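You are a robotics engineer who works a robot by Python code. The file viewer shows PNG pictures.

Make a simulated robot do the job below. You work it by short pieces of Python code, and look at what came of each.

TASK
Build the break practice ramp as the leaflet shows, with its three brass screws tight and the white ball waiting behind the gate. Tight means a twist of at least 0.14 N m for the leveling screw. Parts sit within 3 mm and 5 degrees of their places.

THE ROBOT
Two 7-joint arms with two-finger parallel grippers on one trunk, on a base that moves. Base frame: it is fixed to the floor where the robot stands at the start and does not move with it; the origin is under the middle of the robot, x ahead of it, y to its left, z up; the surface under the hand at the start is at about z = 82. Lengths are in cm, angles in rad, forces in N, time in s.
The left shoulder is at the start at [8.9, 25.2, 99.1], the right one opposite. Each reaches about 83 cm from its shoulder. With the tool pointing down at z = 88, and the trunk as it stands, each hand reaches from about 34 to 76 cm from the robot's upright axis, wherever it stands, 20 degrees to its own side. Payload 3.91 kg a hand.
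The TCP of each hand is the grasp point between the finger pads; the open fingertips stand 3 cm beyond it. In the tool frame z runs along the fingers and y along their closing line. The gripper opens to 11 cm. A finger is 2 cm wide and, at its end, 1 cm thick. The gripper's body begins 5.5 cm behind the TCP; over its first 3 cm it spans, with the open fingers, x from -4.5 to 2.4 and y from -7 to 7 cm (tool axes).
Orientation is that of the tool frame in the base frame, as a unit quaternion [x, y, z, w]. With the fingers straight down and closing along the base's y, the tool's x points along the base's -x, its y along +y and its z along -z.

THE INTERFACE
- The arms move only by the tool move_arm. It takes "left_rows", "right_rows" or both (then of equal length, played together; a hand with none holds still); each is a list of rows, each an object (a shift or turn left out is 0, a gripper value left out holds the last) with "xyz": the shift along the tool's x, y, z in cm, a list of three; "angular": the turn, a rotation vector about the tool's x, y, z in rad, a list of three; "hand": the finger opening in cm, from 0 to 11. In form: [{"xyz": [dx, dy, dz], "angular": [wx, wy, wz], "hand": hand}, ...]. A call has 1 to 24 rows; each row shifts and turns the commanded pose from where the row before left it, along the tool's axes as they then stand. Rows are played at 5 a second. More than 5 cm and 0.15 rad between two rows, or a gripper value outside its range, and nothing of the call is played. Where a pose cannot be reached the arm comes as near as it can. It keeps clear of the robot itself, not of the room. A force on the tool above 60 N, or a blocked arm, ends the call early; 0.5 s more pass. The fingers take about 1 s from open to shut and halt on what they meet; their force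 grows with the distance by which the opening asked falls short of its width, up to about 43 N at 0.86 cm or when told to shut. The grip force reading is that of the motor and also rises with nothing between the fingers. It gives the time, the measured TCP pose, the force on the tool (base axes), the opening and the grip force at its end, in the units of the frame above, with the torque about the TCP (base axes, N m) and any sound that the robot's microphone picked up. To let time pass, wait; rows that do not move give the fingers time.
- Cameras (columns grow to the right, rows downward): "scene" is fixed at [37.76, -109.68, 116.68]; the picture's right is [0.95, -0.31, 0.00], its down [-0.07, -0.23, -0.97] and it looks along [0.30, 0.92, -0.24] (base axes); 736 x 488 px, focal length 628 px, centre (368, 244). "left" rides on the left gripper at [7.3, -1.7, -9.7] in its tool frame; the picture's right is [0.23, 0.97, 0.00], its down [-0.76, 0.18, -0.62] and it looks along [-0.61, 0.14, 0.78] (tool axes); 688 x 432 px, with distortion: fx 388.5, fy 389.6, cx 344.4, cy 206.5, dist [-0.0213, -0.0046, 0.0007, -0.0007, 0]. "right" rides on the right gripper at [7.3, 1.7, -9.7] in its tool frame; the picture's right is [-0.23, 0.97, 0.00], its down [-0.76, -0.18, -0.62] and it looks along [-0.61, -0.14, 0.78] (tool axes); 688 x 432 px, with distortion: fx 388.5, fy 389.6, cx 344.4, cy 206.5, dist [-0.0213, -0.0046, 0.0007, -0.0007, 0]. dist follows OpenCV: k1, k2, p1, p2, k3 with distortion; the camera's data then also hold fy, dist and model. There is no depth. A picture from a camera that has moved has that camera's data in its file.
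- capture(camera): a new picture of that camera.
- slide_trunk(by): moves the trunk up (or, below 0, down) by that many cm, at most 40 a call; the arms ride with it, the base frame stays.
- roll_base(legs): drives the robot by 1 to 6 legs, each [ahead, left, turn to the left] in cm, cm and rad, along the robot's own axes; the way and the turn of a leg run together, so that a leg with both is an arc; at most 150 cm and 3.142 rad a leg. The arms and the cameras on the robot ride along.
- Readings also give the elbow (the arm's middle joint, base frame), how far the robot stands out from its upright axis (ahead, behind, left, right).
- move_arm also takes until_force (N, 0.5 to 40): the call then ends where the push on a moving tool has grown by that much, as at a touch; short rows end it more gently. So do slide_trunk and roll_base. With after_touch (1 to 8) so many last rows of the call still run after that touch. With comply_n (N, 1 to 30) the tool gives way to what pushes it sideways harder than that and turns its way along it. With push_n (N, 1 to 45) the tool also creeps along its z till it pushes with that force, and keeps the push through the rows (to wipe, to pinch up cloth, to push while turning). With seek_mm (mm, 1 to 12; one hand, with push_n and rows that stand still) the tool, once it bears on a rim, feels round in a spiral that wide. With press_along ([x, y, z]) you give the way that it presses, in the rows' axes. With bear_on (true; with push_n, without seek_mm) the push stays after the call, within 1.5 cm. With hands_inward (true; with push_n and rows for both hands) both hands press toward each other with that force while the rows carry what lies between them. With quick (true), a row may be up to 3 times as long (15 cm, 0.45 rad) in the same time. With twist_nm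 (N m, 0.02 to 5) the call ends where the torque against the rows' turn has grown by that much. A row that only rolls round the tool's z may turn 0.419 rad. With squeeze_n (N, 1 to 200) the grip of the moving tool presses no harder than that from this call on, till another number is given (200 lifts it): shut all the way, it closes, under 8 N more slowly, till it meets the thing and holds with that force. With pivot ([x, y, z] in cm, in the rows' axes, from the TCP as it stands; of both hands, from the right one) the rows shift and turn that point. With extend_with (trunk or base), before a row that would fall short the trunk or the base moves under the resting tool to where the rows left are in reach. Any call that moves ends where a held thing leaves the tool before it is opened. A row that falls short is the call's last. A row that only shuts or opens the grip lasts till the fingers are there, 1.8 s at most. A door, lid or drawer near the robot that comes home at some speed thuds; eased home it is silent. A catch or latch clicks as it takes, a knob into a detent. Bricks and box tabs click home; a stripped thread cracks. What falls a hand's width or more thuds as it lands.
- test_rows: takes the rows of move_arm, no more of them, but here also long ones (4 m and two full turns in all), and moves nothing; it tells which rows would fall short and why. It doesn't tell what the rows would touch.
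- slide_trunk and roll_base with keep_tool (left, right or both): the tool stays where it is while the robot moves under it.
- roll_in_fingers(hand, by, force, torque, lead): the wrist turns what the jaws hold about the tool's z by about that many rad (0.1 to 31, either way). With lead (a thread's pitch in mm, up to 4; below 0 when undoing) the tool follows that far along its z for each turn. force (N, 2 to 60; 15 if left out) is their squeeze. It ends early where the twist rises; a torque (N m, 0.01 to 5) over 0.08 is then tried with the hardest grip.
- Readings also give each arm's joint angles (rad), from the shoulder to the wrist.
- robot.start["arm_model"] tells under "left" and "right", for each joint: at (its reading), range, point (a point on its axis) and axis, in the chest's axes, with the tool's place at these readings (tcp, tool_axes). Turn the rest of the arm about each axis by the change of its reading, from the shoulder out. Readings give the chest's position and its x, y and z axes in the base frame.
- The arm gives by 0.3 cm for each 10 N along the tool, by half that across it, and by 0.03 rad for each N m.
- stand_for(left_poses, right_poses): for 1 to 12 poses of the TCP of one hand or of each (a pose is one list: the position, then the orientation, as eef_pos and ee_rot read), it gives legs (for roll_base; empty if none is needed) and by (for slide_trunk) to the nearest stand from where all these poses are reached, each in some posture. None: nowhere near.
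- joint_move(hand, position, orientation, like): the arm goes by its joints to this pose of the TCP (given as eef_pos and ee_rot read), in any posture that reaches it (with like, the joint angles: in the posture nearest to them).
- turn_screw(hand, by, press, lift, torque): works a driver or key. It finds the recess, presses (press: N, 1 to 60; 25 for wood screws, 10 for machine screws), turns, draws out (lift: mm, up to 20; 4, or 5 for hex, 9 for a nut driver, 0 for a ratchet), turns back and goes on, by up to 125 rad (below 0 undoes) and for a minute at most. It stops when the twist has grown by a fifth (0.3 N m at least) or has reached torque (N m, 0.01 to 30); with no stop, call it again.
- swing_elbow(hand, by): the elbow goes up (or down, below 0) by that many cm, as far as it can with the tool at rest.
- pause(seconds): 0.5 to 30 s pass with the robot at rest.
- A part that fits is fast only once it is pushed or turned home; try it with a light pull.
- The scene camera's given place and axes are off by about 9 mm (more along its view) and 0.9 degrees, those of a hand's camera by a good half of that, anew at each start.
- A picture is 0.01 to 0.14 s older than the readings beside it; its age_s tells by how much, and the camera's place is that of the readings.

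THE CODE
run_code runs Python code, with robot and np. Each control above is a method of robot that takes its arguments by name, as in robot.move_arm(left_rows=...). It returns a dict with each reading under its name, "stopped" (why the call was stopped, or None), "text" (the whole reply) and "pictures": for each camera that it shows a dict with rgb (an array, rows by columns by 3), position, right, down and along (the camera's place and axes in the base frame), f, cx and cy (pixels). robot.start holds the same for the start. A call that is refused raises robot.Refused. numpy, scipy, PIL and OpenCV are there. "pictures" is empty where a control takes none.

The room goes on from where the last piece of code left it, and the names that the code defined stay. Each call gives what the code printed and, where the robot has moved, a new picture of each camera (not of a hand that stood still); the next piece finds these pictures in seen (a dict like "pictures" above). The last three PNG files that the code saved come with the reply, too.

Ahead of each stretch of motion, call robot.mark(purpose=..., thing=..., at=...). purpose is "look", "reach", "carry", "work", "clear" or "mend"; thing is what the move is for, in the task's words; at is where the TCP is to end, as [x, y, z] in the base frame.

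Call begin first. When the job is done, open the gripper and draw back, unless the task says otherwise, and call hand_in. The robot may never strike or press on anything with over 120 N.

Request:
begin()

```text
The code runs in /workdir/runs/start0.
time: 0.0
left_eef_pos: [50.93, 16.55, 113.21]
left_ee_rot: [0.0, 1.0, 0.0, -0.001]
left_wrist_force: [0.5, 0.3, 0.6]
left_torque: [0.0, 0.02, -0.01]
left_gripper_width: 10.98
left_grasp_force: 0.0
left_joint angles: [2.848, 0.475, -1.532, 1.325, -1.058, 2.011, -2.162]
left_elbow: [33.72, 37.76, 117.84]
right_eef_pos: [42.1, -26.75, 106.14]
right_ee_rot: [0.0, 1.0, 0.001, -0.001]
right_wrist_force: [-0.2, -0.4, 1.5]
right_torque: [-0.02, 0.03, -0.02]
right_gripper_width: 11.02
right_grasp_force: 0.0
right_joint angles: [0.342, 2.388, 0.747, 1.899, 2.4, -1.571, 0.761]
right_elbow: [18.41, -46.29, 123.24]
trunk travel left (down, up): [-25.0, 26.4]
robot x, y, heading: [0.19, -0.16, -0.004]
stands out: [56.1, 32.1, 44.6, 54.6]
chest position: [7.27, 0.01, 100.32]
chest axes: [[0.8068, 0.0, -0.5908], [0.0, 1.0, 0.0], [0.5908, 0.0, 0.8068]]
at 0 s; pictures: scene, right, left
```

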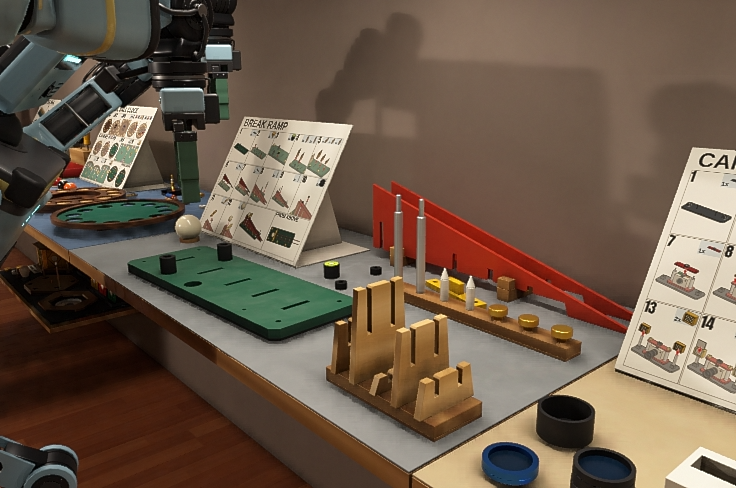

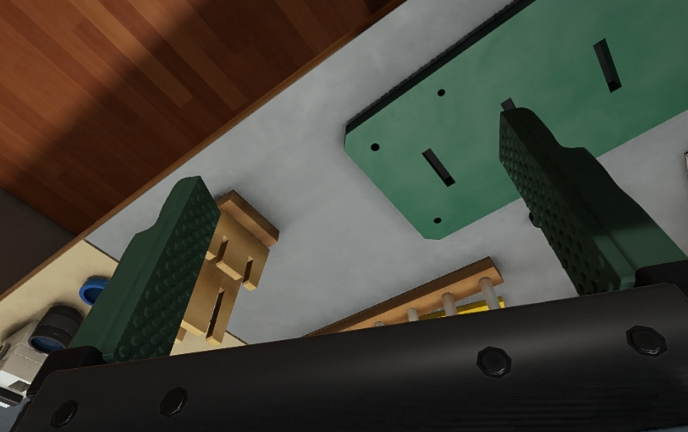

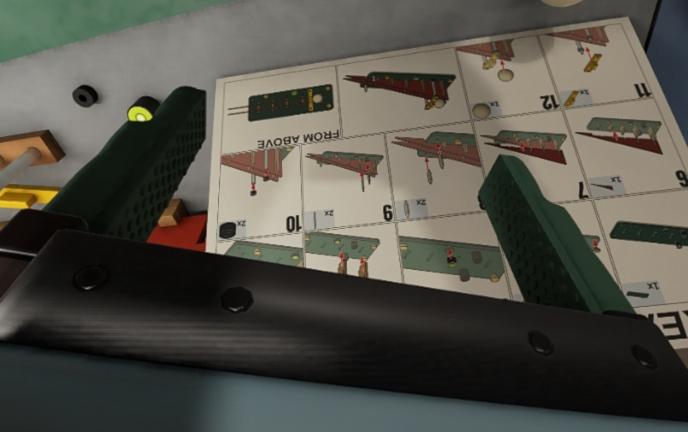

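```python
import numpy as np, cv2
from PIL import Image
print(robot.start.keys())
P=robot.start['pictures']
for k,v in P.items():
    print(k,{a:(b if a!='rgb' else b.shape) for a,b in v.items()})
def crop(img,x0,y0,x1,y1,s,name,rot=False):
    c=img[y0:y1,x0:x1]
    c=cv2.resize(c,None,fx=s,fy=s,interpolation=cv2.INTER_CUBIC)
    if rot: c=c[::-1,::-1]
    Image.fromarray(np.ascontiguousarray(c)).save(name)
crop(P['scene']['rgb'],190,105,370,275,6,'a.png')
crop(P['scene']['rgb'],310,170,650,450,4,'b.png')
crop(P['left']['rgb'],200,0,688,330,3,'c.png',True)
print(robot.start['arm_model'])
print(robot.start['text'])
```

```text
dict_keys(['stopped', 'text', 'time', 'left_eef_pos', 'left_ee_rot', 'left_wrist_force', 'left_torque', 'left_gripper_width', 'left_grasp_force', 'left_joint angles', 'left_elbow', 'right_eef_pos', 'right_ee_rot', 'right_wrist_force', 'right_torque', 'right_gripper_width', 'right_grasp_force', 'right_joint angles', 'right_elbow', 'trunk travel left (down, up)', 'robot x, y, heading', 'stands out', 'chest position', 'chest axes', 'pictures', 'arm_model'])
scene {'position': array([  37.76, -109.68,  116.68]), 'right': array([ 0.9518, -0.3068,  0.    ]), 'down': array([-0.0745, -0.2311, -0.9701]), 'along': array([ 0.2976,  0.9233, -0.2428]), 'f': 627.7, 'cx': 368.0, 'cy': 244.0, 'age_s': 0.038, 'rgb': (488, 736, 3)}
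right {'position': array([ 34.59, -24.91, 116.19]), 'right': array([0.2268, 0.9739, 0.0015]), 'down': array([ 0.7614, -0.1783,  0.6234]), 'along': array([ 0.6074, -0.1402, -0.782 ]), 'f': 388.5, 'cx': 344.4, 'cy': 206.5, 'fy': 389.6, 'dist': array([-0.0213, -0.0046,  0.0007, -0.0007,  0.    ]), 'model': 'radial', 'age_s': 0.041, 'rgb': (432, 688, 3)}
left {'position': array([ 43.71,  14.88, 122.99]), 'right': array([-0.227 ,  0.9739, -0.0019]), 'down': array([0.7615, 0.1788, 0.623 ]), 'along': array([ 0.6071,  0.14  , -0.7823]), 'f': 388.5, 'cx': 344.4, 'cy': 206.5, 'fy': 389.6, 'dist': array([-0.0213, -0.0046,  0.0007, -0.0007,  0.    ]), 'model': 'radial', 'age_s': 0.038, 'rgb': (432, 688, 3)}
{'left': {'at': [2.84768, 0.47403, -1.53327, 1.3247, -1.05715, 2.00992, -2.16211], 'range': [[-1.15192, 2.96706], [-0.40143, 2.56563], [-2.56563, 2.56563], [0.03491, 2.51327], [-2.86234, 2.86234], [-2.00713, 2.00713], [-3.00197, 3.00197]], 'point': [[2.0, 18.2, 0.0], [2.0, 25.2, 0.0], [4.57, 29.76, 8.5], [10.87, 37.72, 29.68], [13.08, 32.32, 38.14], [16.34, 16.63, 51.54], [19.59, 16.63, 47.1]], 'axis': [[0.0, -1.0, 0.0], [-0.9571, 0.0, 0.2897], [-0.2578, -0.4565, -0.8516], [0.9614, -0.0334, -0.2731], [-0.1561, 0.7511, -0.6415], [0.6698, 0.5579, 0.4901], [-0.5907, 0.0002, 0.8069]], 'slides': [False, False, False, False, False, False, False], 'tcp': [27.57, 16.62, 36.21], 'tool_axes': [[-0.8069, -0.0004, -0.5907], [-0.0002, 1.0, -0.0004], [0.5907, -0.0002, -0.8069]]}, 'right': {'at': [0.34208, 2.38726, 0.74787, 1.89822, 2.39965, -1.56992, 0.76096], 'range': [[-1.15192, 2.96706], [-0.40143, 2.56563], [-2.56563, 2.56563], [0.03491, 2.51327], [-2.86234, 2.86234], [-2.00713, 2.00713], [-3.00197, 3.00197]], 'point': [[2.0, -18.2, 0.0], [2.0, -25.2, 0.0], [-0.44, -32.04, 6.85], [-4.53, -46.5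, 24.9], [1.04, -41.19, 31.71], [13.25, -26.79, 40.64], [16.5, -26.79, 36.21]], 'axis': [[0.0, -1.0, 0.0], [-0.9421, 0.0, -0.3355], [-0.2445, -0.6848, 0.6865], [-0.8091, 0.5343, 0.2449], [0.5847, 0.6895, 0.4274], [0.5562, -0.7243, 0.4075], [0.5911, 0.0, -0.8066]], 'slides': [False, False, False, False, False, False, False], 'tcp': [24.48, -26.79, 25.32], 'tool_axes': [[-0.8066, 0.0001, -0.5911], [0.0001, 1.0, 0.0001], [0.5911, 0.0, -0.8066]]}}
time: 0.0
left_eef_pos: [50.93, 16.55, 113.21]
left_ee_rot: [0.0, 1.0, 0.0, -0.001]
left_wrist_force: [0.5, 0.3, 0.6]
left_torque: [0.0, 0.02, -0.01]
left_gripper_width: 10.98
left_grasp_force: 0.0
left_joint angles: [2.848, 0.475, -1.532, 1.325, -1.058, 2.011, -2.162]
left_elbow: [33.72, 37.76, 117.84]
right_eef_pos: [42.1, -26.75, 106.14]
right_ee_rot: [0.0, 1.0, 0.001, -0.001]
right_wrist_force: [-0.2, -0.4, 1.5]
right_torque: [-0.02, 0.03, -0.02]
right_gripper_width: 11.02
right_grasp_force: 0.0
right_joint angles: [0.342, 2.388, 0.747, 1.899, 2.4, -1.571, 0.761]
right_elbow: [18.41, -46.29, 123.24]
trunk travel left (down, up): [-25.0, 26.4]
robot x, y, heading: [0.19, -0.16, -0.004]
stands out: [56.1, 32.1, 44.6, 54.6]
chest position: [7.27, 0.01, 100.32]
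chest axes: [[0.8068, 0.0, -0.5908], [0.0, 1.0, 0.0], [0.5908, 0.0, 0.8068]]
at 0 s; pictures: a.png, b.png, c.png
```

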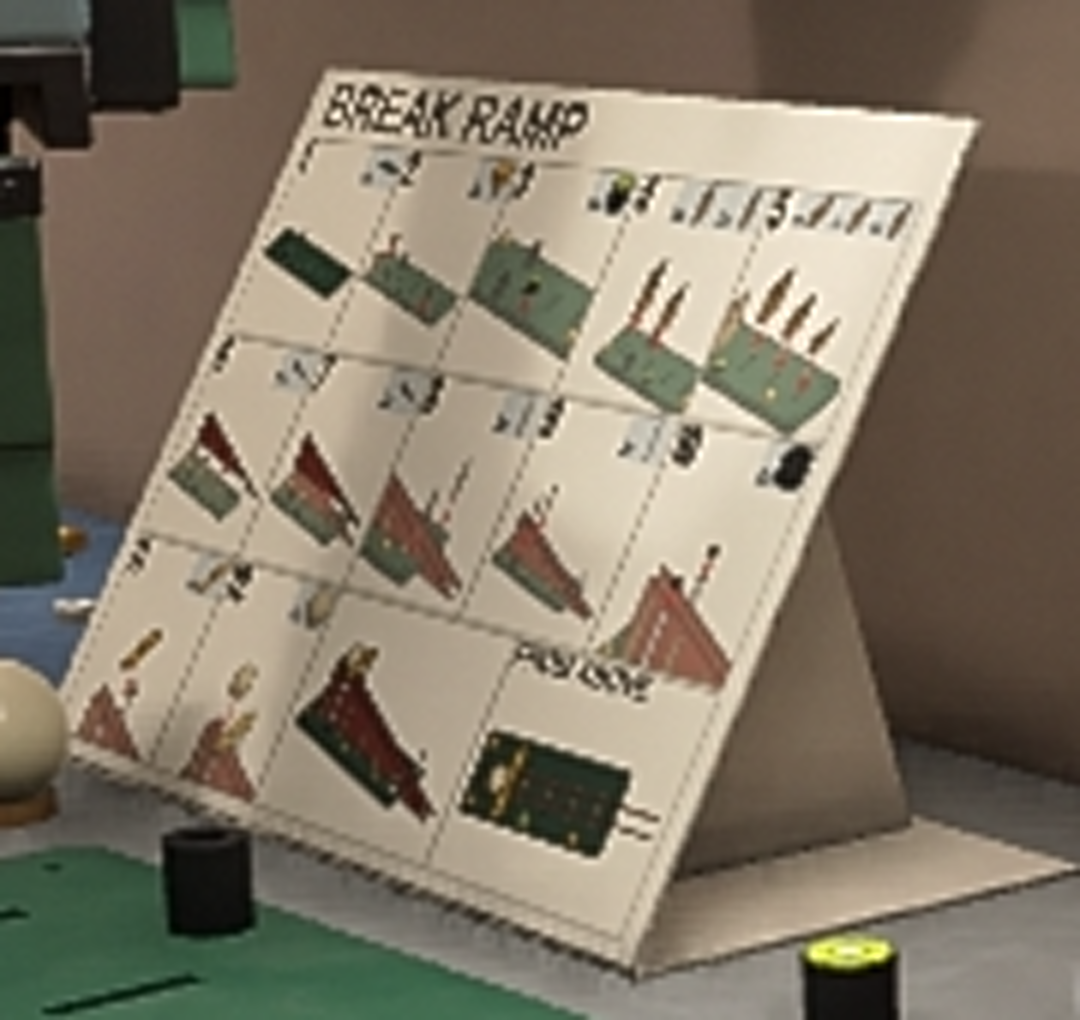

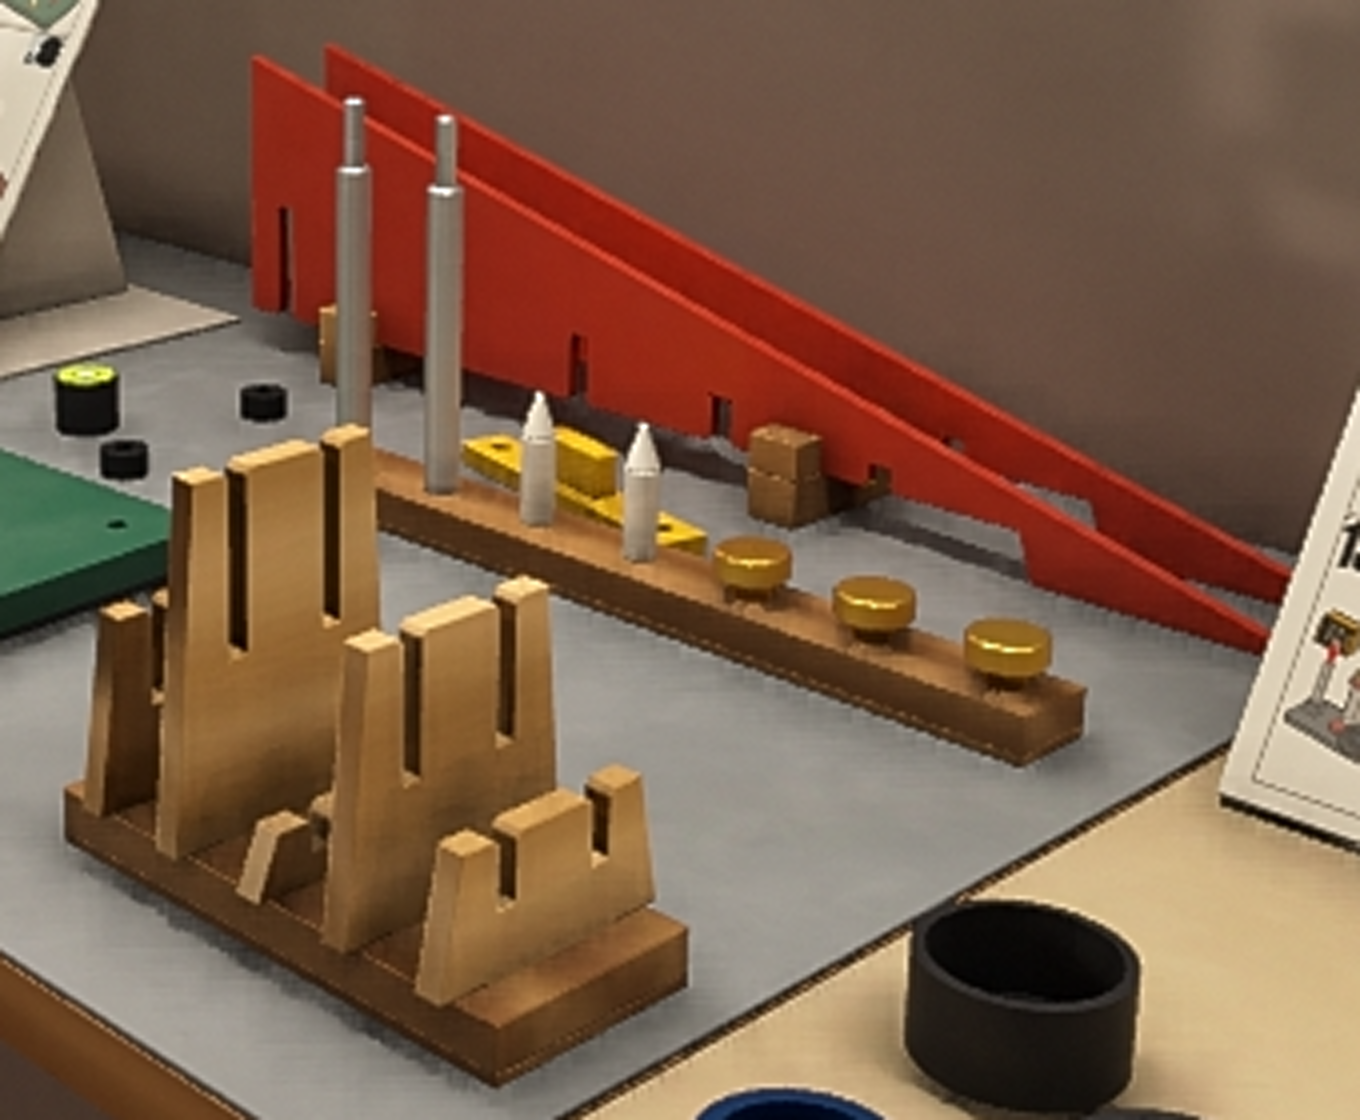

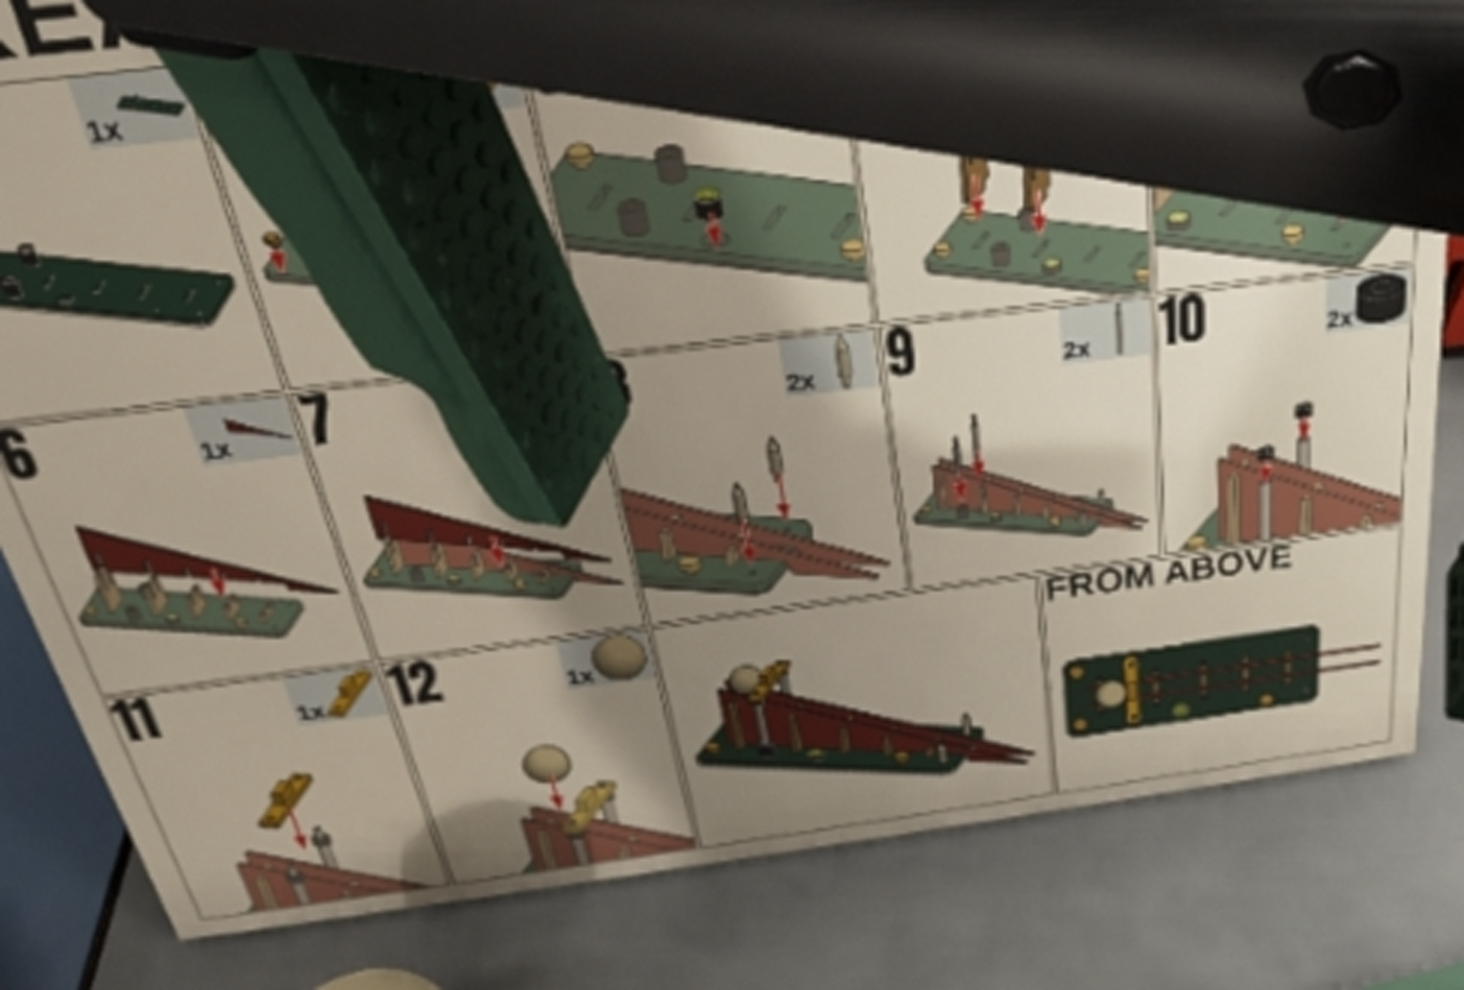

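```python
from scipy.spatial.transform import Rotation as Rot
from scipy.optimize import least_squares
import pickle, os
np.set_printoptions(precision=3,suppress=True,linewidth=160)
def camR(c): return np.array([c['right'],c['down'],c['along']]).T
def Kd(c):
    K=np.array([[c['f'],0,c['cx']],[0,c.get('fy',c['f']),c['cy']],[0,0,1.]])
    return K,np.array(c.get('dist',np.zeros(5)),float)
def proj(c,X):
    X=np.asarray(X,float); sh=X.shape[:-1]
    Y=(X.reshape(-1,3)-c['position'])@camR(c)
    K,d=Kd(c)
    z=np.where(Y[:,2]>1e-3,Y[:,2],np.nan)
    x=Y[:,0]/z;y=Y[:,1]/z;r2=x*x+y*y
    r2=np.where(r2<3,r2,np.nan)
    k=1+d[0]*r2+d[1]*r2*r2
    xd=x*k+2*d[2]*x*y+d[3]*(r2+2*x*x); yd=y*k+d[2]*(r2+2*y*y)+2*d[3]*x*y
    return np.stack([K[0,0]*xd+K[0,2],K[1,1]*yd+K[1,2]],-1).reshape(*sh,2)
def ray(c,uv):
    K,d=Kd(c)
    p=cv2.undistortPointsIter(np.array(uv,float).reshape(1,1,2),K,d,None,None,(3,30,1e-9)).ravel()
    v=camR(c)@np.array([p[0],p[1],1]); return v/np.linalg.norm(v)
def onz(c,uv,z):
    v=ray(c,uv); return c['position']+v*(z-c['position'][2])/v[2]
def tri(obs):
    A=np.zeros((3,3));b=np.zeros(3)
    for c,uv in obs:
        v=ray(c,uv);M=np.eye(3)-np.outer(v,v);A+=M;b+=M@c['position']
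    X=np.linalg.solve(A,b)
    return X,[np.round(proj(c,X)-uv,1) for c,uv in obs]
def planeview(c,O,ex,ey,w,h,s):
    u,v=np.meshgrid(np.arange(int(w*s))/s,np.arange(int(h*s))/s)
    X=np.array(O)+u[...,None]*np.array(ex)+v[...,None]*np.array(ey)
    m=np.nan_to_num(proj(c,X),nan=-99).astype(np.float32)
    return cv2.remap(c['rgb'],m[...,0],m[...,1],cv2.INTER_CUBIC)
def topview(c,z,x0,x1,y0,y1,s,grid=5):
    im=planeview(c,[x1,y1,z],[0,-1,0],[-1,0,0],y1-y0,x1-x0,s).copy()
    if grid:
        for x in np.arange(np.ceil(x0/grid)*grid,x1,grid):
            for y in np.arange(np.ceil(y0/grid)*grid,y1,grid):
                cv2.drawMarker(im,(int(round((y1-y)*s)),int(round((x1-x)*s))),(0,255,255),cv2.MARKER_CROSS,5,1)
            cv2.putText(im,'%g'%x,(2,int((x1-x)*s)),0,0.4,(0,255,255),1)
        for y in np.arange(np.ceil(y0/grid)*grid,y1,grid):
            cv2.putText(im,'%g'%y,(int((y1-y)*s),12),0,0.4,(0,255,255),1)
    return im
def save(im,n): Image.fromarray(np.ascontiguousarray(im)).save(n)
save(topview(P['scene'],82,25,95,-65,45,11),'a.png')
save(topview(P['right'],82,25,95,-65,45,11),'b.png')
save(topview(P['left'],82,25,95,-65,45,11),'c.png')
```

```text
at 0 s; pictures: a.png, b.png, c.png
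```

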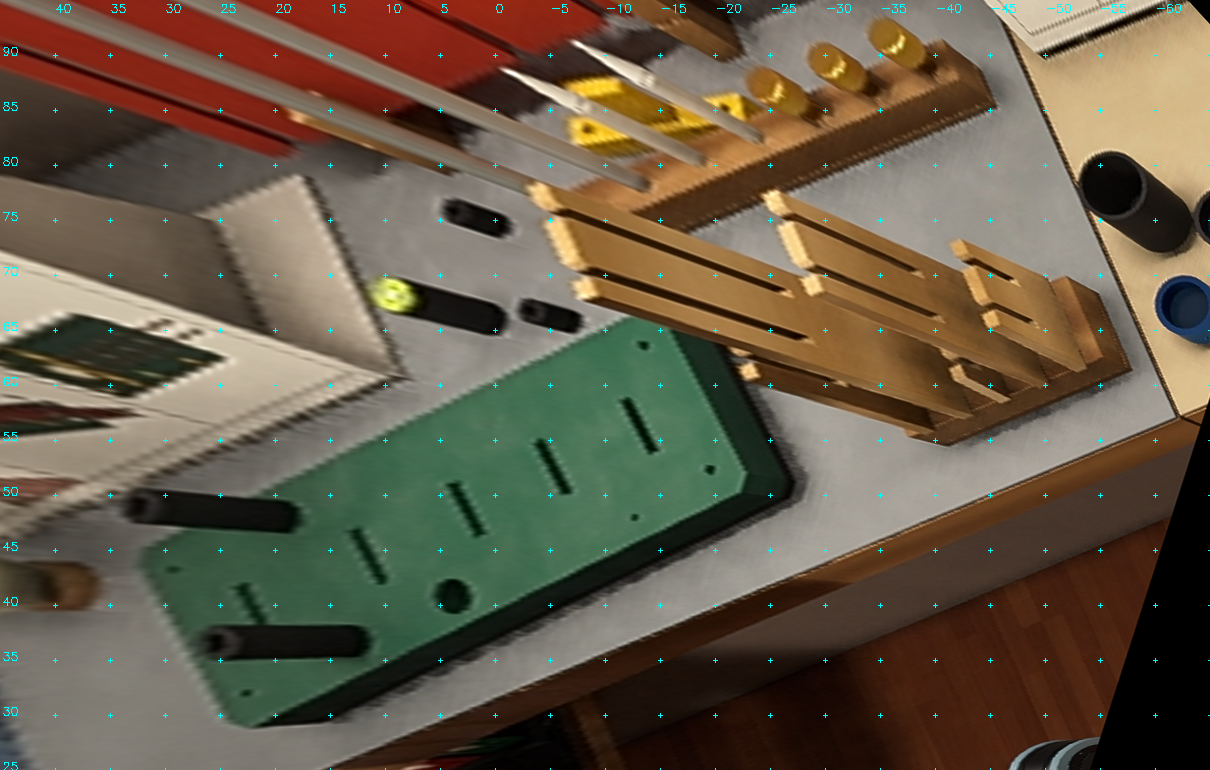

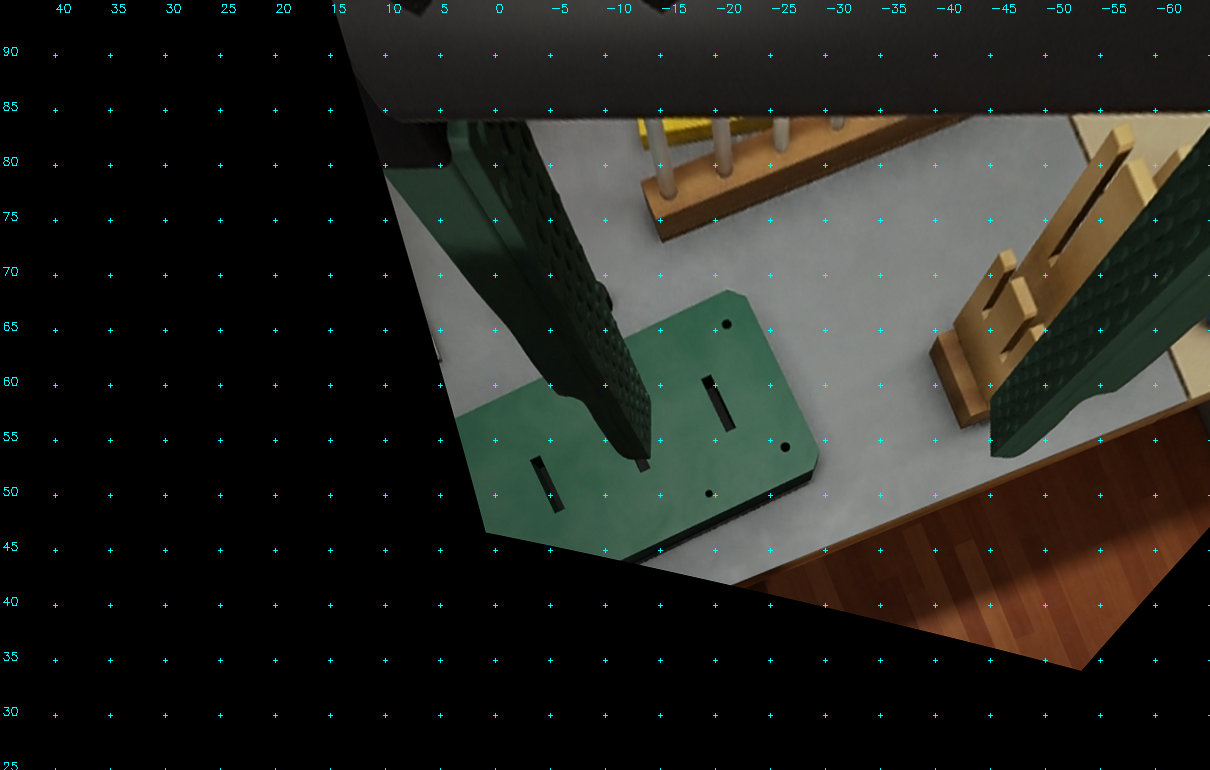

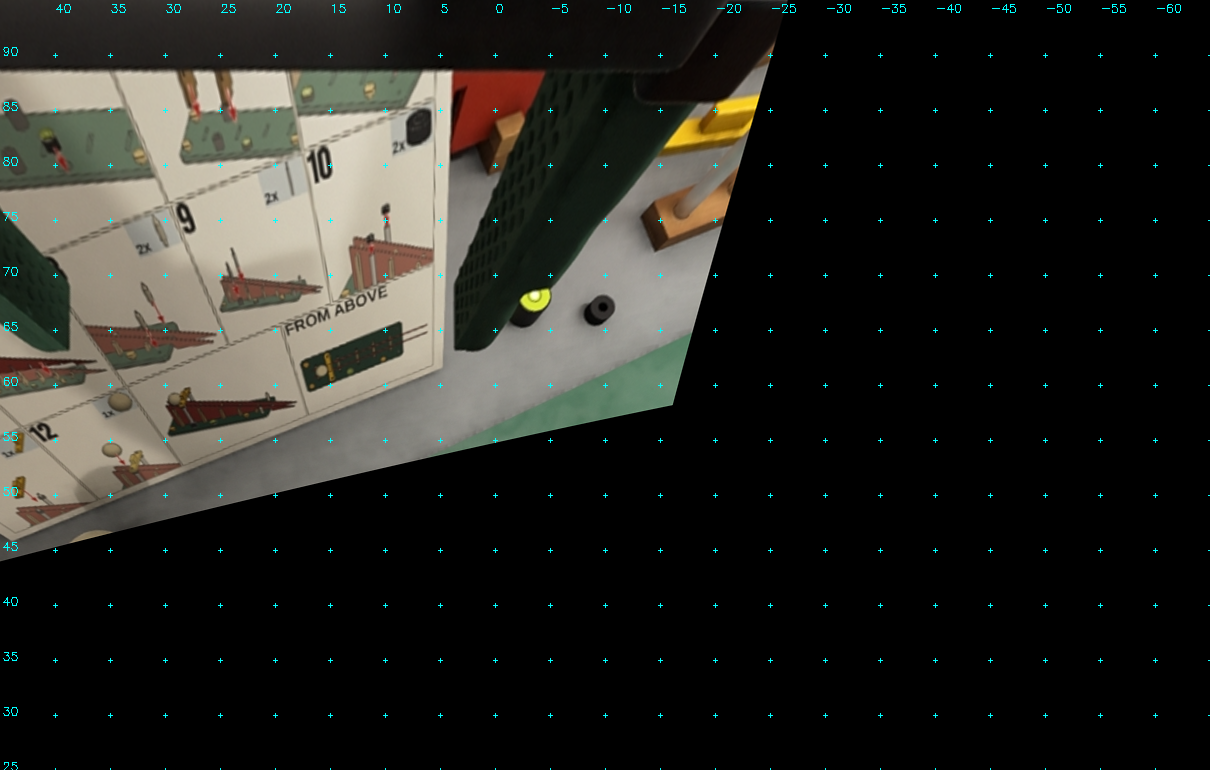

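```python
def zoom(c,x0,y0,x1,y1,s,step=10,pts=None,gain=1.0,gam=1.0):
    img=c['rgb'] if isinstance(c,dict) else c
    x0=int(max(0,x0));y0=int(max(0,y0));x1=int(min(img.shape[1],x1));y1=int(min(img.shape[0],y1))
    im=cv2.resize(img[y0:y1,x0:x1],None,fx=s,fy=s,interpolation=cv2.INTER_CUBIC)
    if gain!=1 or gam!=1: im=np.clip(255*(im/255.)**gam*gain,0,255).astype(np.uint8)
    im=im.copy()
    f=lambda u,v:(int(round((u-x0+.5)*s-.5)),int(round((v-y0+.5)*s-.5)))
    if step:
        for u in range((x0//step+1)*step,x1,step):
            a=f(u,y0)[0]; cv2.line(im,(a,0),(a,6),(0,255,255),1); cv2.putText(im,str(u),(a-12,18),0,0.38,(0,255,255),1)
        for v in range((y0//step+1)*step,y1,step):
            a=f(x0,v)[1]; cv2.line(im,(0,a),(6,a),(0,255,255),1); cv2.putText(im,str(v),(8,a+4),0,0.38,(0,255,255),1)
    if pts is not None:
        for p in np.array(pts).reshape(-1,2):
            if np.all(np.isfinite(p)): cv2.circle(im,f(*p),2,(255,0,255),-1)
    return im
save(zoom(P['scene'],120,200,390,350,5),'a.png')
save(zoom(P['scene'],0,150,260,488,3,20,gam=0.6),'b.png')
save(zoom(P['right'],290,0,688,350,3,20),'c.png')
```

```text
at 0 s; pictures: a.png, b.png, c.png
```

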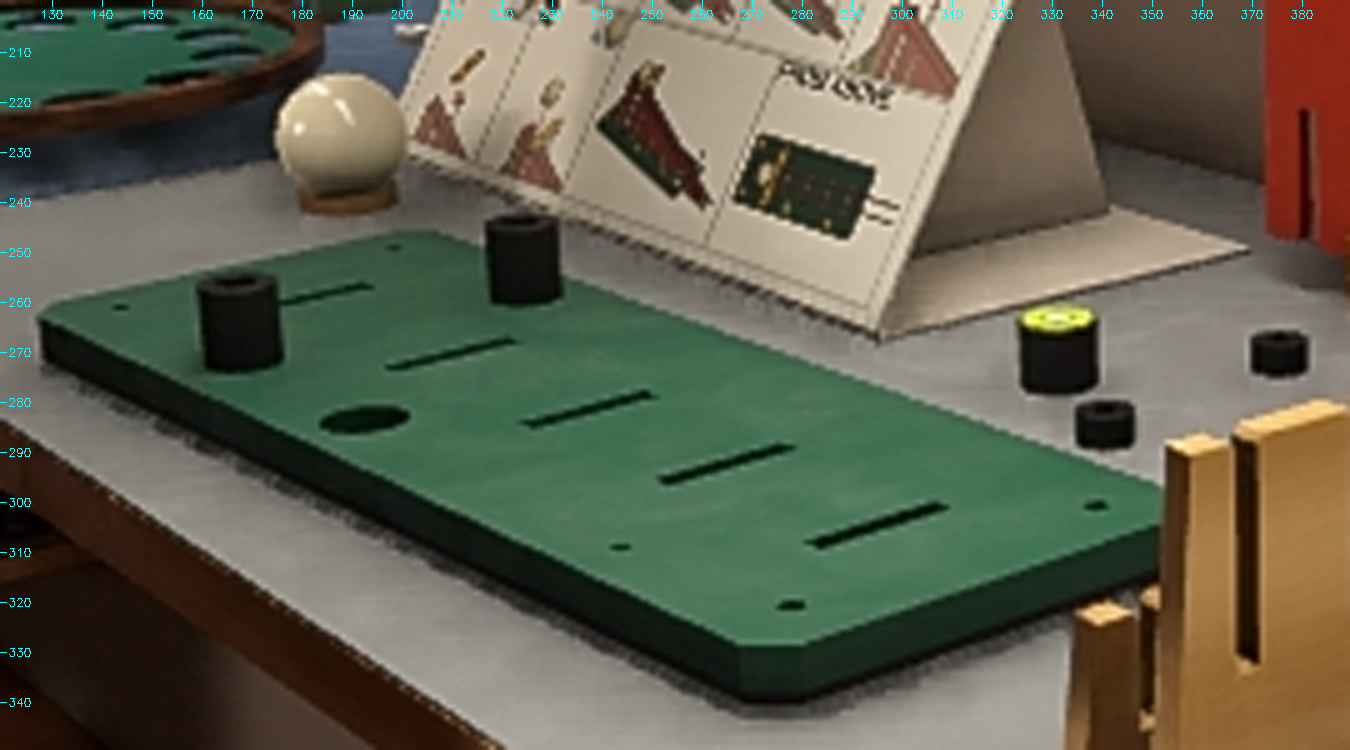

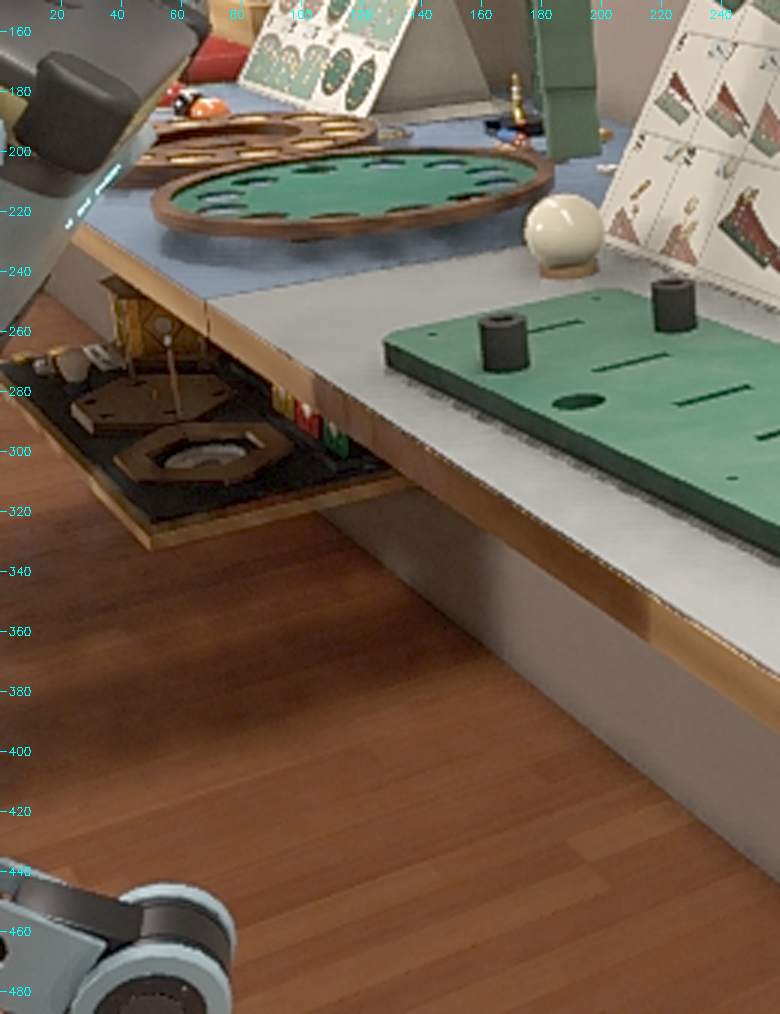

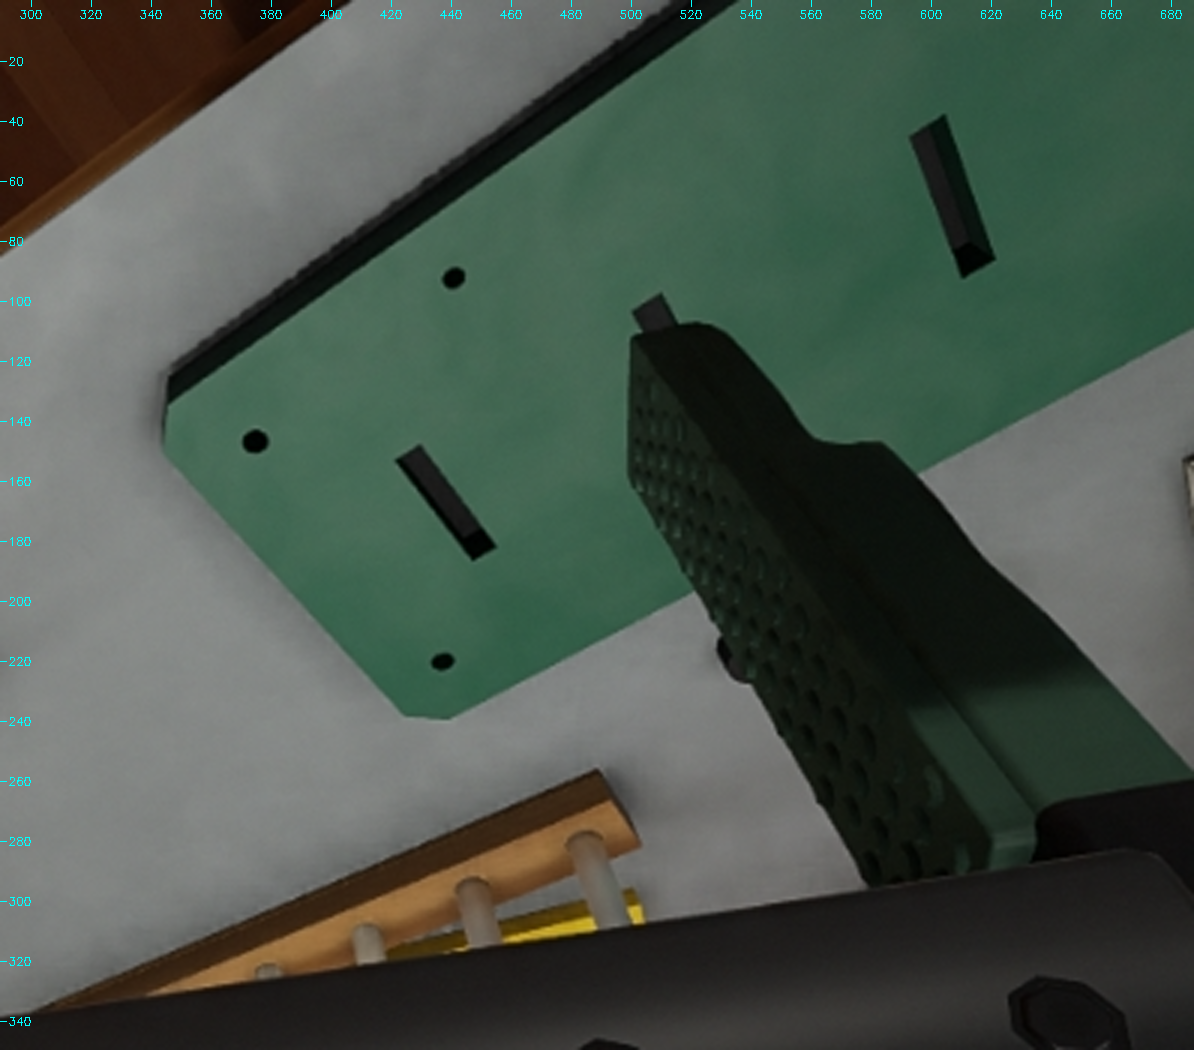

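```python
S0,R0,L0=P['scene'],P['right'],P['left']
for n,a,b in [('pinN',(277.8,320.6),(374.7,146.7)),('pinF',(338.8,300.7),(437,220)),('scr3',(243.6,308.9),(440.7,92)),('slot5',(295,304.5),(438,167.5)),('slot3',(237.5,281.3),(607,65))]:
    print(n,*tri([(S0,a),(R0,b)]))
for n,a,b in [('level',(331.2,263),(139,114)),('collar1',(340.5,281),(84,97)),('leaflet BR',(295.3,267.3),(215,79)),('leaflet BL',(200,231),(627,17))]:
    print(n,*tri([(S0,a),(L0,b)]))
print(*tri([(R0,(489,256)),(L0,(64,154))]))
for n,uv in [('scr1',(143.7,261)),('scr2',(198.2,249)),('pocket',(192.4,283.3))]: print(n,onz(S0,uv,83.6))
for n,uv,z in [('scrA',(498,309),86),('scrB',(528.5,319),86),('scrC',(562,329),86),('strip',(565,361),82),('edge',(411,473),82),('edge2',(68,249),82),('rail',(437.5,291),83.6),('railtip',(626,333),82),('ball',(189,240),82),('shelf',(50,327),72),('wall',(255,440),0)]: print(n,onz(S0,uv,z))
```

```text
pinN [ 51.85 -26.24  84.96] [array([ 4.2, -2.9]), array([-1.9, -7.7])]
pinF [ 61.877 -21.467  85.25 ] [array([ 2.4, -2.5]), array([-1.2, -5. ])]
scr3 [ 47.923 -19.999  84.98 ] [array([ 4.7, -2.7]), array([-2. , -9.6])]
slot5 [ 55.328 -20.845  85.169] [array([ 3.3, -2.8]), array([-1.6, -6.8])]
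slot3 [48.471 -6.988 85.333] [array([ 3.8, -2.4]), array([-1.4, -9.6])]
level [65.515 -2.07  85.429] [array([ 0.9, -0.6]), array([ 0.4, -1.8])]
collar1 [65.603 -8.338 83.881] [array([ 1.3, -0.9]), array([ 0.5, -2.5])]
leaflet BR [60.555  5.103 83.216] [array([ 2.5, -1.3]), array([ 1. , -5.3])]
leaflet BL [45.177 43.273 82.973] [array([ 2.9, -0.3]), array([ 4.6, -7.4])]
[ 76.441 -14.486  79.699] [array([-0.2,  4.2]), array([ 2.3, -3.9])]
scr1 [32.285 16.54  83.6  ]
scr2 [42.98  22.949 83.6  ]
pocket [40.666 -1.281 83.6  ]
scrA [ 81.288 -34.974  86.   ]
scrB [ 83.267 -39.783  86.   ]
scrC [ 85.455 -44.314  86.   ]
strip [ 85.441 -45.503  82.   ]
edge [ 57.266 -62.141  82.   ]
edge2 [15.903 38.173 82.   ]
rail [ 79.436 -18.23   83.6  ]
railtip [ 99.603 -39.979  82.   ]
ball [41.666 38.683 82.   ]
shelf [14.348 16.527 72.   ]
wall [59.781 84.112  0.   ]
at 0 s; pictures: none, as the robot has not moved
```

```python
def Rdown(yaw,tilt=0,roll=0):
    # yaw: heading of the tool's -x; tilt>0: fingers lean forward (away from camera side)
    R=np.array([[-1,0,0],[0,1,0],[0,0,-1.]])
    return Rot.from_euler('z',yaw).as_matrix()@Rot.from_euler('y',-tilt).as_matrix()@Rot.from_euler('x',roll).as_matrix()@R
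def pose(p,R): return list(map(float,p))+list(map(float,Rot.from_matrix(R).as_quat()))
TH=0.39
sets={'screws':[pose([81,-35,89],Rdown(TH)),pose([85.5,-44,89],Rdown(TH))],
'holes':[pose([32,16.5,88],Rdown(TH+.6)),pose([43,23,88],Rdown(TH+.6)),pose([48,-20,88],Rdown(TH))],
'ribs':[pose([61,-52,90],Rdown(TH)),pose([58,-42,96],Rdown(TH)),pose([37,13,96],Rdown(TH))],
'rails':[pose([86,-14,90],Rdown(TH+1.57)),pose([89,-13,100],Rdown(TH+1.57)),pose([45,0,100],Rdown(TH+1.57))]}
for k,v in sets.items():
    print(k,robot.stand_for(right_poses=v))
print(robot.stand_for(right_poses=sets['screws']+sets['holes']))
print(robot.stand_for(right_poses=sets['screws']+sets['holes']+sets['ribs']+sets['rails']))
```

```text
screws {'stopped': None, 'text': 'legs: [[22.5, -7.5, 0.0], [0.0, 0.0, 0.262]]\nby: 0.0', 'legs': [[22.5, -7.5, 0.0], [0.0, 0.0, 0.262]], 'by': 0.0, 'pictures': {}}
holes {'stopped': None, 'text': 'legs: [[0.0, 15.0, 0.0]]\nby: 0.0', 'legs': [[0.0, 15.0, 0.0]], 'by': 0.0, 'pictures': {}}
ribs {'stopped': None, 'text': 'legs: [[7.5, 0.0, 0.0], [0.0, 0.0, 0.262]]\nby: 0.0', 'legs': [[7.5, 0.0, 0.0], [0.0, 0.0, 0.262]], 'by': 0.0, 'pictures': {}}
rails {'stopped': None, 'text': 'legs: [[22.5, -7.5, 0.0], [0.0, 0.0, 0.524]]\nby: 20.0', 'legs': [[22.5, -7.5, 0.0], [0.0, 0.0, 0.524]], 'by': 20.0, 'pictures': {}}
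{'stopped': None, 'text': 'legs: [[7.5, -30.0, 0.0], [0.0, 0.0, 1.047]]\nby: -10.0', 'legs': [[7.5, -30.0, 0.0], [0.0, 0.0, 1.047]], 'by': -10.0, 'pictures': {}}
{'stopped': None, 'text': 'legs: None\nby: None', 'legs': None, 'by': None, 'pictures': {}}
at 0 s; pictures: scene
```

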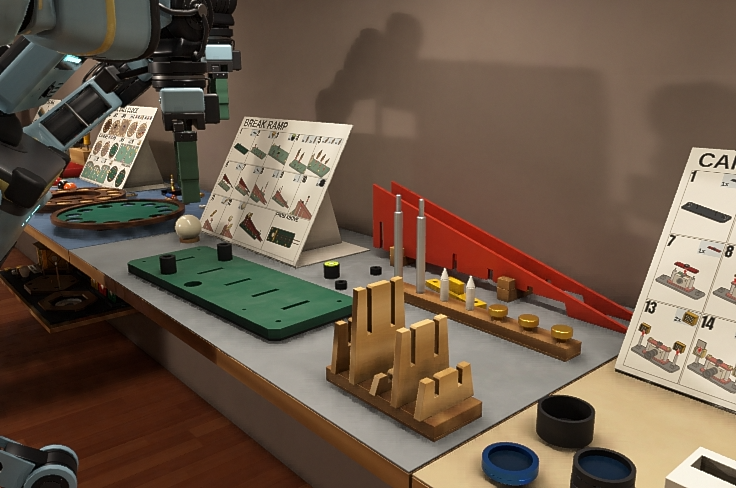

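```python
AM=robot.start['arm_model']
def rodr(a,t):
    K=np.array([[0,-a[2],a[1]],[a[2],0,-a[0]],[-a[1],a[0],0]])
    return np.eye(3)+np.sin(t)*K+(1-np.cos(t))*K@K
_M={h:dict(at=np.array(AM[h]['at']),pt=np.array(AM[h]['point']),ax=np.array(AM[h]['axis'])/np.linalg.norm(AM[h]['axis'],axis=1)[:,None],tcp=np.array(AM[h]['tcp']),T=Rot.from_matrix(np.array(AM[h]['tool_axes']).T).as_matrix(),rg=np.array(AM[h]['range'])) for h in AM}
def fk(h,q,jac=False):
    m=_M[h];R=np.eye(3);t=np.zeros(3);ps=[];ax=[]
    for i in range(7):
        ps.append(R@m['pt'][i]+t);ax.append(R@m['ax'][i])
        Ri=rodr(m['ax'][i],q[i]-m['at'][i]); ti=m['pt'][i]-Ri@m['pt'][i]
        t=R@ti+t;R=R@Ri
    p=R@m['tcp']+t
    if jac:
        ps=np.array(ps);ax=np.array(ax)
        return p,R@m['T'],np.vstack([np.cross(ax,p-ps).T,ax.T]),ps
    return p,R@m['T']
def ik(h,p,R,q0,mg=0.08,it=60):
    q=np.array(q0,float);rg=_M[h]['rg']
    W=np.array([1,1,1,20,20,20.])
    for _ in range(it):
        pp,RR,J,ps=fk(h,q,True)
        e=np.r_[p-pp,Rot.from_matrix(R@RR.T).as_rotvec()]*W
        if np.linalg.norm(e)<0.03:break
        J=J*W[:,None]
        for k in range(3):
            dq=J.T@np.linalg.solve(J@J.T+4*np.eye(6),e)
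            bad=((q<=rg[:,0]+mg+1e-6)&(dq<0))|((q>=rg[:,1]-mg-1e-6)&(dq>0))
            if not bad.any():break
            J=J.copy();J[:,bad]=0
        dq*=min(1,0.4/np.abs(dq).max())
        q=np.clip(q+dq,rg[:,0]+mg,rg[:,1]-mg)
    return q,np.linalg.norm(e)
def chest_at(x,y,th,dz=0,cp=np.array([7.27,0,100.32]),pitch=0.632):
    Rz=Rot.from_euler('z',th).as_matrix()
    return np.array([x,y,dz])+Rz@cp, Rz@Rot.from_euler('y',pitch).as_matrix()
def ikw(h,p,R,st,q0,**k):
    c,Rc=chest_at(*st)
    return ik(h,Rc.T@(np.array(p)-c),Rc.T@R,q0,**k)
qR=np.array(robot.start['right_joint angles']);qL=np.array(robot.start['left_joint angles'])
PT=0.455
tasks={'scrC':([85.5,-44,89],None),'h1':([32,16.5,89],None),'h2':([43,23,89],None),'ribS':([61,-52,90],[TH]),'ribT':([58,-42,99],[TH]),'slot1':([37,14,99],[PT]),'slot5':([55,-21,89],[PT]),
'rail':([90,-12,91],[TH+1.57,TH-1.57]),'railup':([88,-12,100],[TH+1.57,TH-1.57]),'railset':([45,-1,102],[PT+1.57,PT-1.57]),'post':([76,-15,100],None),'sock':([47,16,103],None),'sock2':([36,10,103],None),'gate':([84,-19,87],[TH+1.57,TH-1.57]),'gateset':([41,13,104],[PT,PT+3.14])}
import time
t0=time.time()
for st in [(7.5,-30,1.047,0),(12,-25,0.9,0),(12,-20,0.8,0),(12,-15,0.7,0),(12,-15,0.9,0),(10,-22,1.0,0),(14,-10,0.6,0)]:
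    out=[]
    for n,(p,ys) in tasks.items():
        ys=ys or [st[2],st[2]+.8]
        out.append(n+':'+'/'.join('%.1f'%ikw('right',p,Rdown(y),st,qR)[1] for y in ys))
    print(st,' '.join(out))
print(time.time()-t0)
for uv in [(50,195),(25,225),(0,255),(65,160)]:
    v=ray(S0,uv); print(S0['position']+v*(-8-S0['position'][1])/v[1])
```

```text
(7.5, -30, 1.047, 0) scrC:0.0/0.0 h1:15.4/17.1 h2:14.0/16.0 ribS:0.0 ribT:0.0 slot1:11.3 slot5:0.8 rail:0.0/0.0 railup:0.0/0.0 railset:0.0/3.3 post:0.0/0.0 sock:10.1/10.8 sock2:10.9/10.6 gate:0.0/0.0 gateset:10.0/11.0
(12, -25, 0.9, 0) scrC:0.0/0.0 h1:21.7/23.0 h2:20.3/22.1 ribS:0.0 ribT:0.0 slot1:16.8 slot5:3.3 rail:0.0/0.0 railup:0.0/0.0 railset:2.6/5.6 post:0.0/0.0 sock:15.1/15.4 sock2:16.3/14.9 gate:0.0/0.0 gateset:14.9/14.8
(12, -20, 0.8, 0) scrC:0.0/0.0 h1:22.0/23.1 h2:21.0/22.6 ribS:0.0 ribT:0.0 slot1:17.4 slot5:3.7 rail:0.0/0.0 railup:0.0/0.0 railset:2.4/4.9 post:0.0/0.0 sock:15.5/15.4 sock2:16.3/13.6 gate:0.0/0.0 gateset:15.4/14.4
(12, -15, 0.7, 0) scrC:0.0/0.0 h1:21.9/22.9 h2:21.3/22.7 ribS:0.0 ribT:0.0 slot1:17.6 slot5:3.6 rail:0.0/0.0 railup:0.0/0.0 railset:1.7/4.0 post:0.0/0.0 sock:15.6/15.1 sock2:15.9/13.3 gate:0.0/0.0 gateset:15.4/13.8
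(12, -15, 0.9, 0) scrC:0.0/0.0 h1:14.6/15.7 h2:11.8/13.4 ribS:0.0 ribT:5.0 slot1:10.9 slot5:6.1 rail:0.0/0.0 railup:0.0/0.0 railset:0.0/2.1 post:0.0/0.0 sock:7.0/7.0 sock2:9.0/9.1 gate:0.0/0.0 gateset:7.0/8.0
(10, -22, 1.0, 0) scrC:0.0/0.0 h1:13.6/15.1 h2:11.3/13.2 ribS:0.0 ribT:3.6 slot1:9.8 slot5:4.4 rail:0.0/0.0 railup:0.0/0.0 railset:0.0/2.7 post:0.0/0.0 sock:7.1/7.5 sock2:8.9/9.0 gate:0.0/0.0 gateset:8.1/7.5
(14, -10, 0.6, 0) scrC:0.0/0.0 h1:22.6/23.5 h2:22.1/23.3 ribS:0.0 ribT:0.0 slot1:18.4 slot5:4.6 rail:0.0/0.0 railup:0.0/0.0 railset:1.9/3.5 post:0.0/0.0 sock:16.1/14.5 sock2:16.1/14.2 gate:0.0/0.0 gateset:15.9/13.2
4.0677361488342285
[ 21.186  -8.    101.191]
[17.363 -8.    96.914]
[13.549 -8.    92.646]
[ 23.751  -8.    106.259]
at 0 s; pictures: none, as the robot has not moved
```

```python
mir=np.array([1,1,-1,1,-1,-1,-1])
seedsR=[qR,qL*mir,np.array([1.5,1.2,1.0,1.3,1.5,-1.3,1.0]),np.array([2.2,0.8,1.3,1.2,1.3,-1.6,1.6]),np.array([2.0,0.3,1.5,1.0,1.5,-1.5,1.0])]
def best(h,p,R,st,**k):
    b=None
    for s in seedsR:
        q,e=ikw(h,p,R,st,s if h=='right' else s*mir,**k)
        if b is None or e<b[1]: b=(q,e)
        if e<0.05:break
    return b
for st in [(7.5,-30,1.047,0),(7.5,-30,1.047,-8),(12,-25,0.9,0),(12,-20,0.8,0),(12,-15,0.7,0),(12,-15,0.9,0),(10,-22,1.0,0),(14,-10,0.6,0),(12,-16,0.39,0)]:
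    out=[]
    for n,(p,ys) in tasks.items():
        ys=ys or [st[2],st[2]+.8]
        out.append(n+':'+'/'.join('%.1f'%best('right',p,Rdown(y),st)[1] for y in ys))
    print(st,' '.join(out))
print(best('right',[43,23,89],Rdown(1.8),(10,-22,1.0,0)),best('right',[45,-1,102],Rdown(PT+1.57),(10,-22,1.0,0)))
```

```text
(7.5, -30, 1.047, 0) scrC:0.0/0.0 h1:0.0/0.0 h2:0.0/0.0 ribS:0.0 ribT:0.0 slot1:0.0 slot5:0.8 rail:0.0/0.0 railup:0.0/0.0 railset:0.0/3.3 post:0.0/0.0 sock:0.0/0.0 sock2:0.0/0.0 gate:0.0/0.0 gateset:0.0/0.0
(7.5, -30, 1.047, -8) scrC:0.0/0.0 h1:0.0/0.0 h2:0.0/0.0 ribS:0.4 ribT:0.6 slot1:0.0 slot5:0.0 rail:0.0/0.0 railup:0.7/0.7 railset:0.0/3.5 post:0.0/0.0 sock:0.0/0.0 sock2:0.0/0.0 gate:0.0/0.0 gateset:0.0/0.0
(12, -25, 0.9, 0) scrC:0.0/0.0 h1:0.0/0.0 h2:0.0/0.0 ribS:0.0 ribT:0.0 slot1:0.0 slot5:3.3 rail:0.0/0.0 railup:0.0/0.0 railset:0.0/5.6 post:0.0/0.0 sock:0.0/0.0 sock2:0.0/0.0 gate:0.0/0.0 gateset:0.0/0.0
(12, -20, 0.8, 0) scrC:0.0/0.0 h1:0.0/0.0 h2:0.0/0.0 ribS:0.0 ribT:0.0 slot1:0.0 slot5:3.7 rail:0.0/0.0 railup:0.0/0.0 railset:0.0/4.9 post:0.0/0.0 sock:0.0/0.0 sock2:0.0/0.0 gate:0.0/0.0 gateset:0.0/0.0
(12, -15, 0.7, 0) scrC:0.0/0.0 h1:0.0/0.0 h2:0.0/0.0 ribS:0.0 ribT:0.0 slot1:0.0 slot5:3.6 rail:0.0/0.0 railup:0.0/0.0 railset:0.0/4.0 post:0.0/0.0 sock:0.0/0.0 sock2:0.0/0.0 gate:0.0/0.0 gateset:0.0/0.0
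(12, -15, 0.9, 0) scrC:0.0/0.0 h1:0.0/0.0 h2:0.0/0.0 ribS:0.0 ribT:0.6 slot1:0.0 slot5:6.1 rail:0.0/0.0 railup:0.0/0.0 railset:0.0/2.1 post:0.0/0.0 sock:0.0/0.0 sock2:0.0/0.0 gate:0.0/0.0 gateset:0.0/0.0
(10, -22, 1.0, 0) scrC:0.0/0.0 h1:0.0/0.0 h2:0.0/0.0 ribS:0.0 ribT:0.6 slot1:0.0 slot5:4.4 rail:0.0/0.0 railup:0.0/0.0 railset:0.0/2.7 post:0.0/0.0 sock:0.0/0.0 sock2:0.0/0.0 gate:0.0/0.0 gateset:0.0/0.0
(14, -10, 0.6, 0) scrC:0.0/0.0 h1:0.0/0.0 h2:0.0/0.0 ribS:0.0 ribT:0.0 slot1:0.0 slot5:4.6 rail:0.0/0.0 railup:0.0/0.0 railset:0.0/3.5 post:0.0/0.0 sock:0.0/0.0 sock2:0.0/0.0 gate:0.0/0.0 gateset:0.0/13.2
(12, -16, 0.39, 0) scrC:0.0/0.0 h1:5.1/5.2 h2:6.0/6.0 ribS:0.0 ribT:0.0 slot1:1.7 slot5:0.0 rail:1.0/1.0 railup:1.7/1.3 railset:0.0/2.6 post:0.0/0.0 sock:0.4/0.4 sock2:0.0/0.0 gate:0.0/0.0 gateset:0.0/31.3
(array([ 2.142,  0.208, -1.208,  1.426,  1.456, -1.907,  0.387]), np.float64(0.0027920311077711283)) (array([ 0.177,  2.419,  1.045,  2.143,  2.39 , -1.452,  0.118]), np.float64(0.004045612981494802))
at 0 s; pictures: none, as the robot has not moved
```

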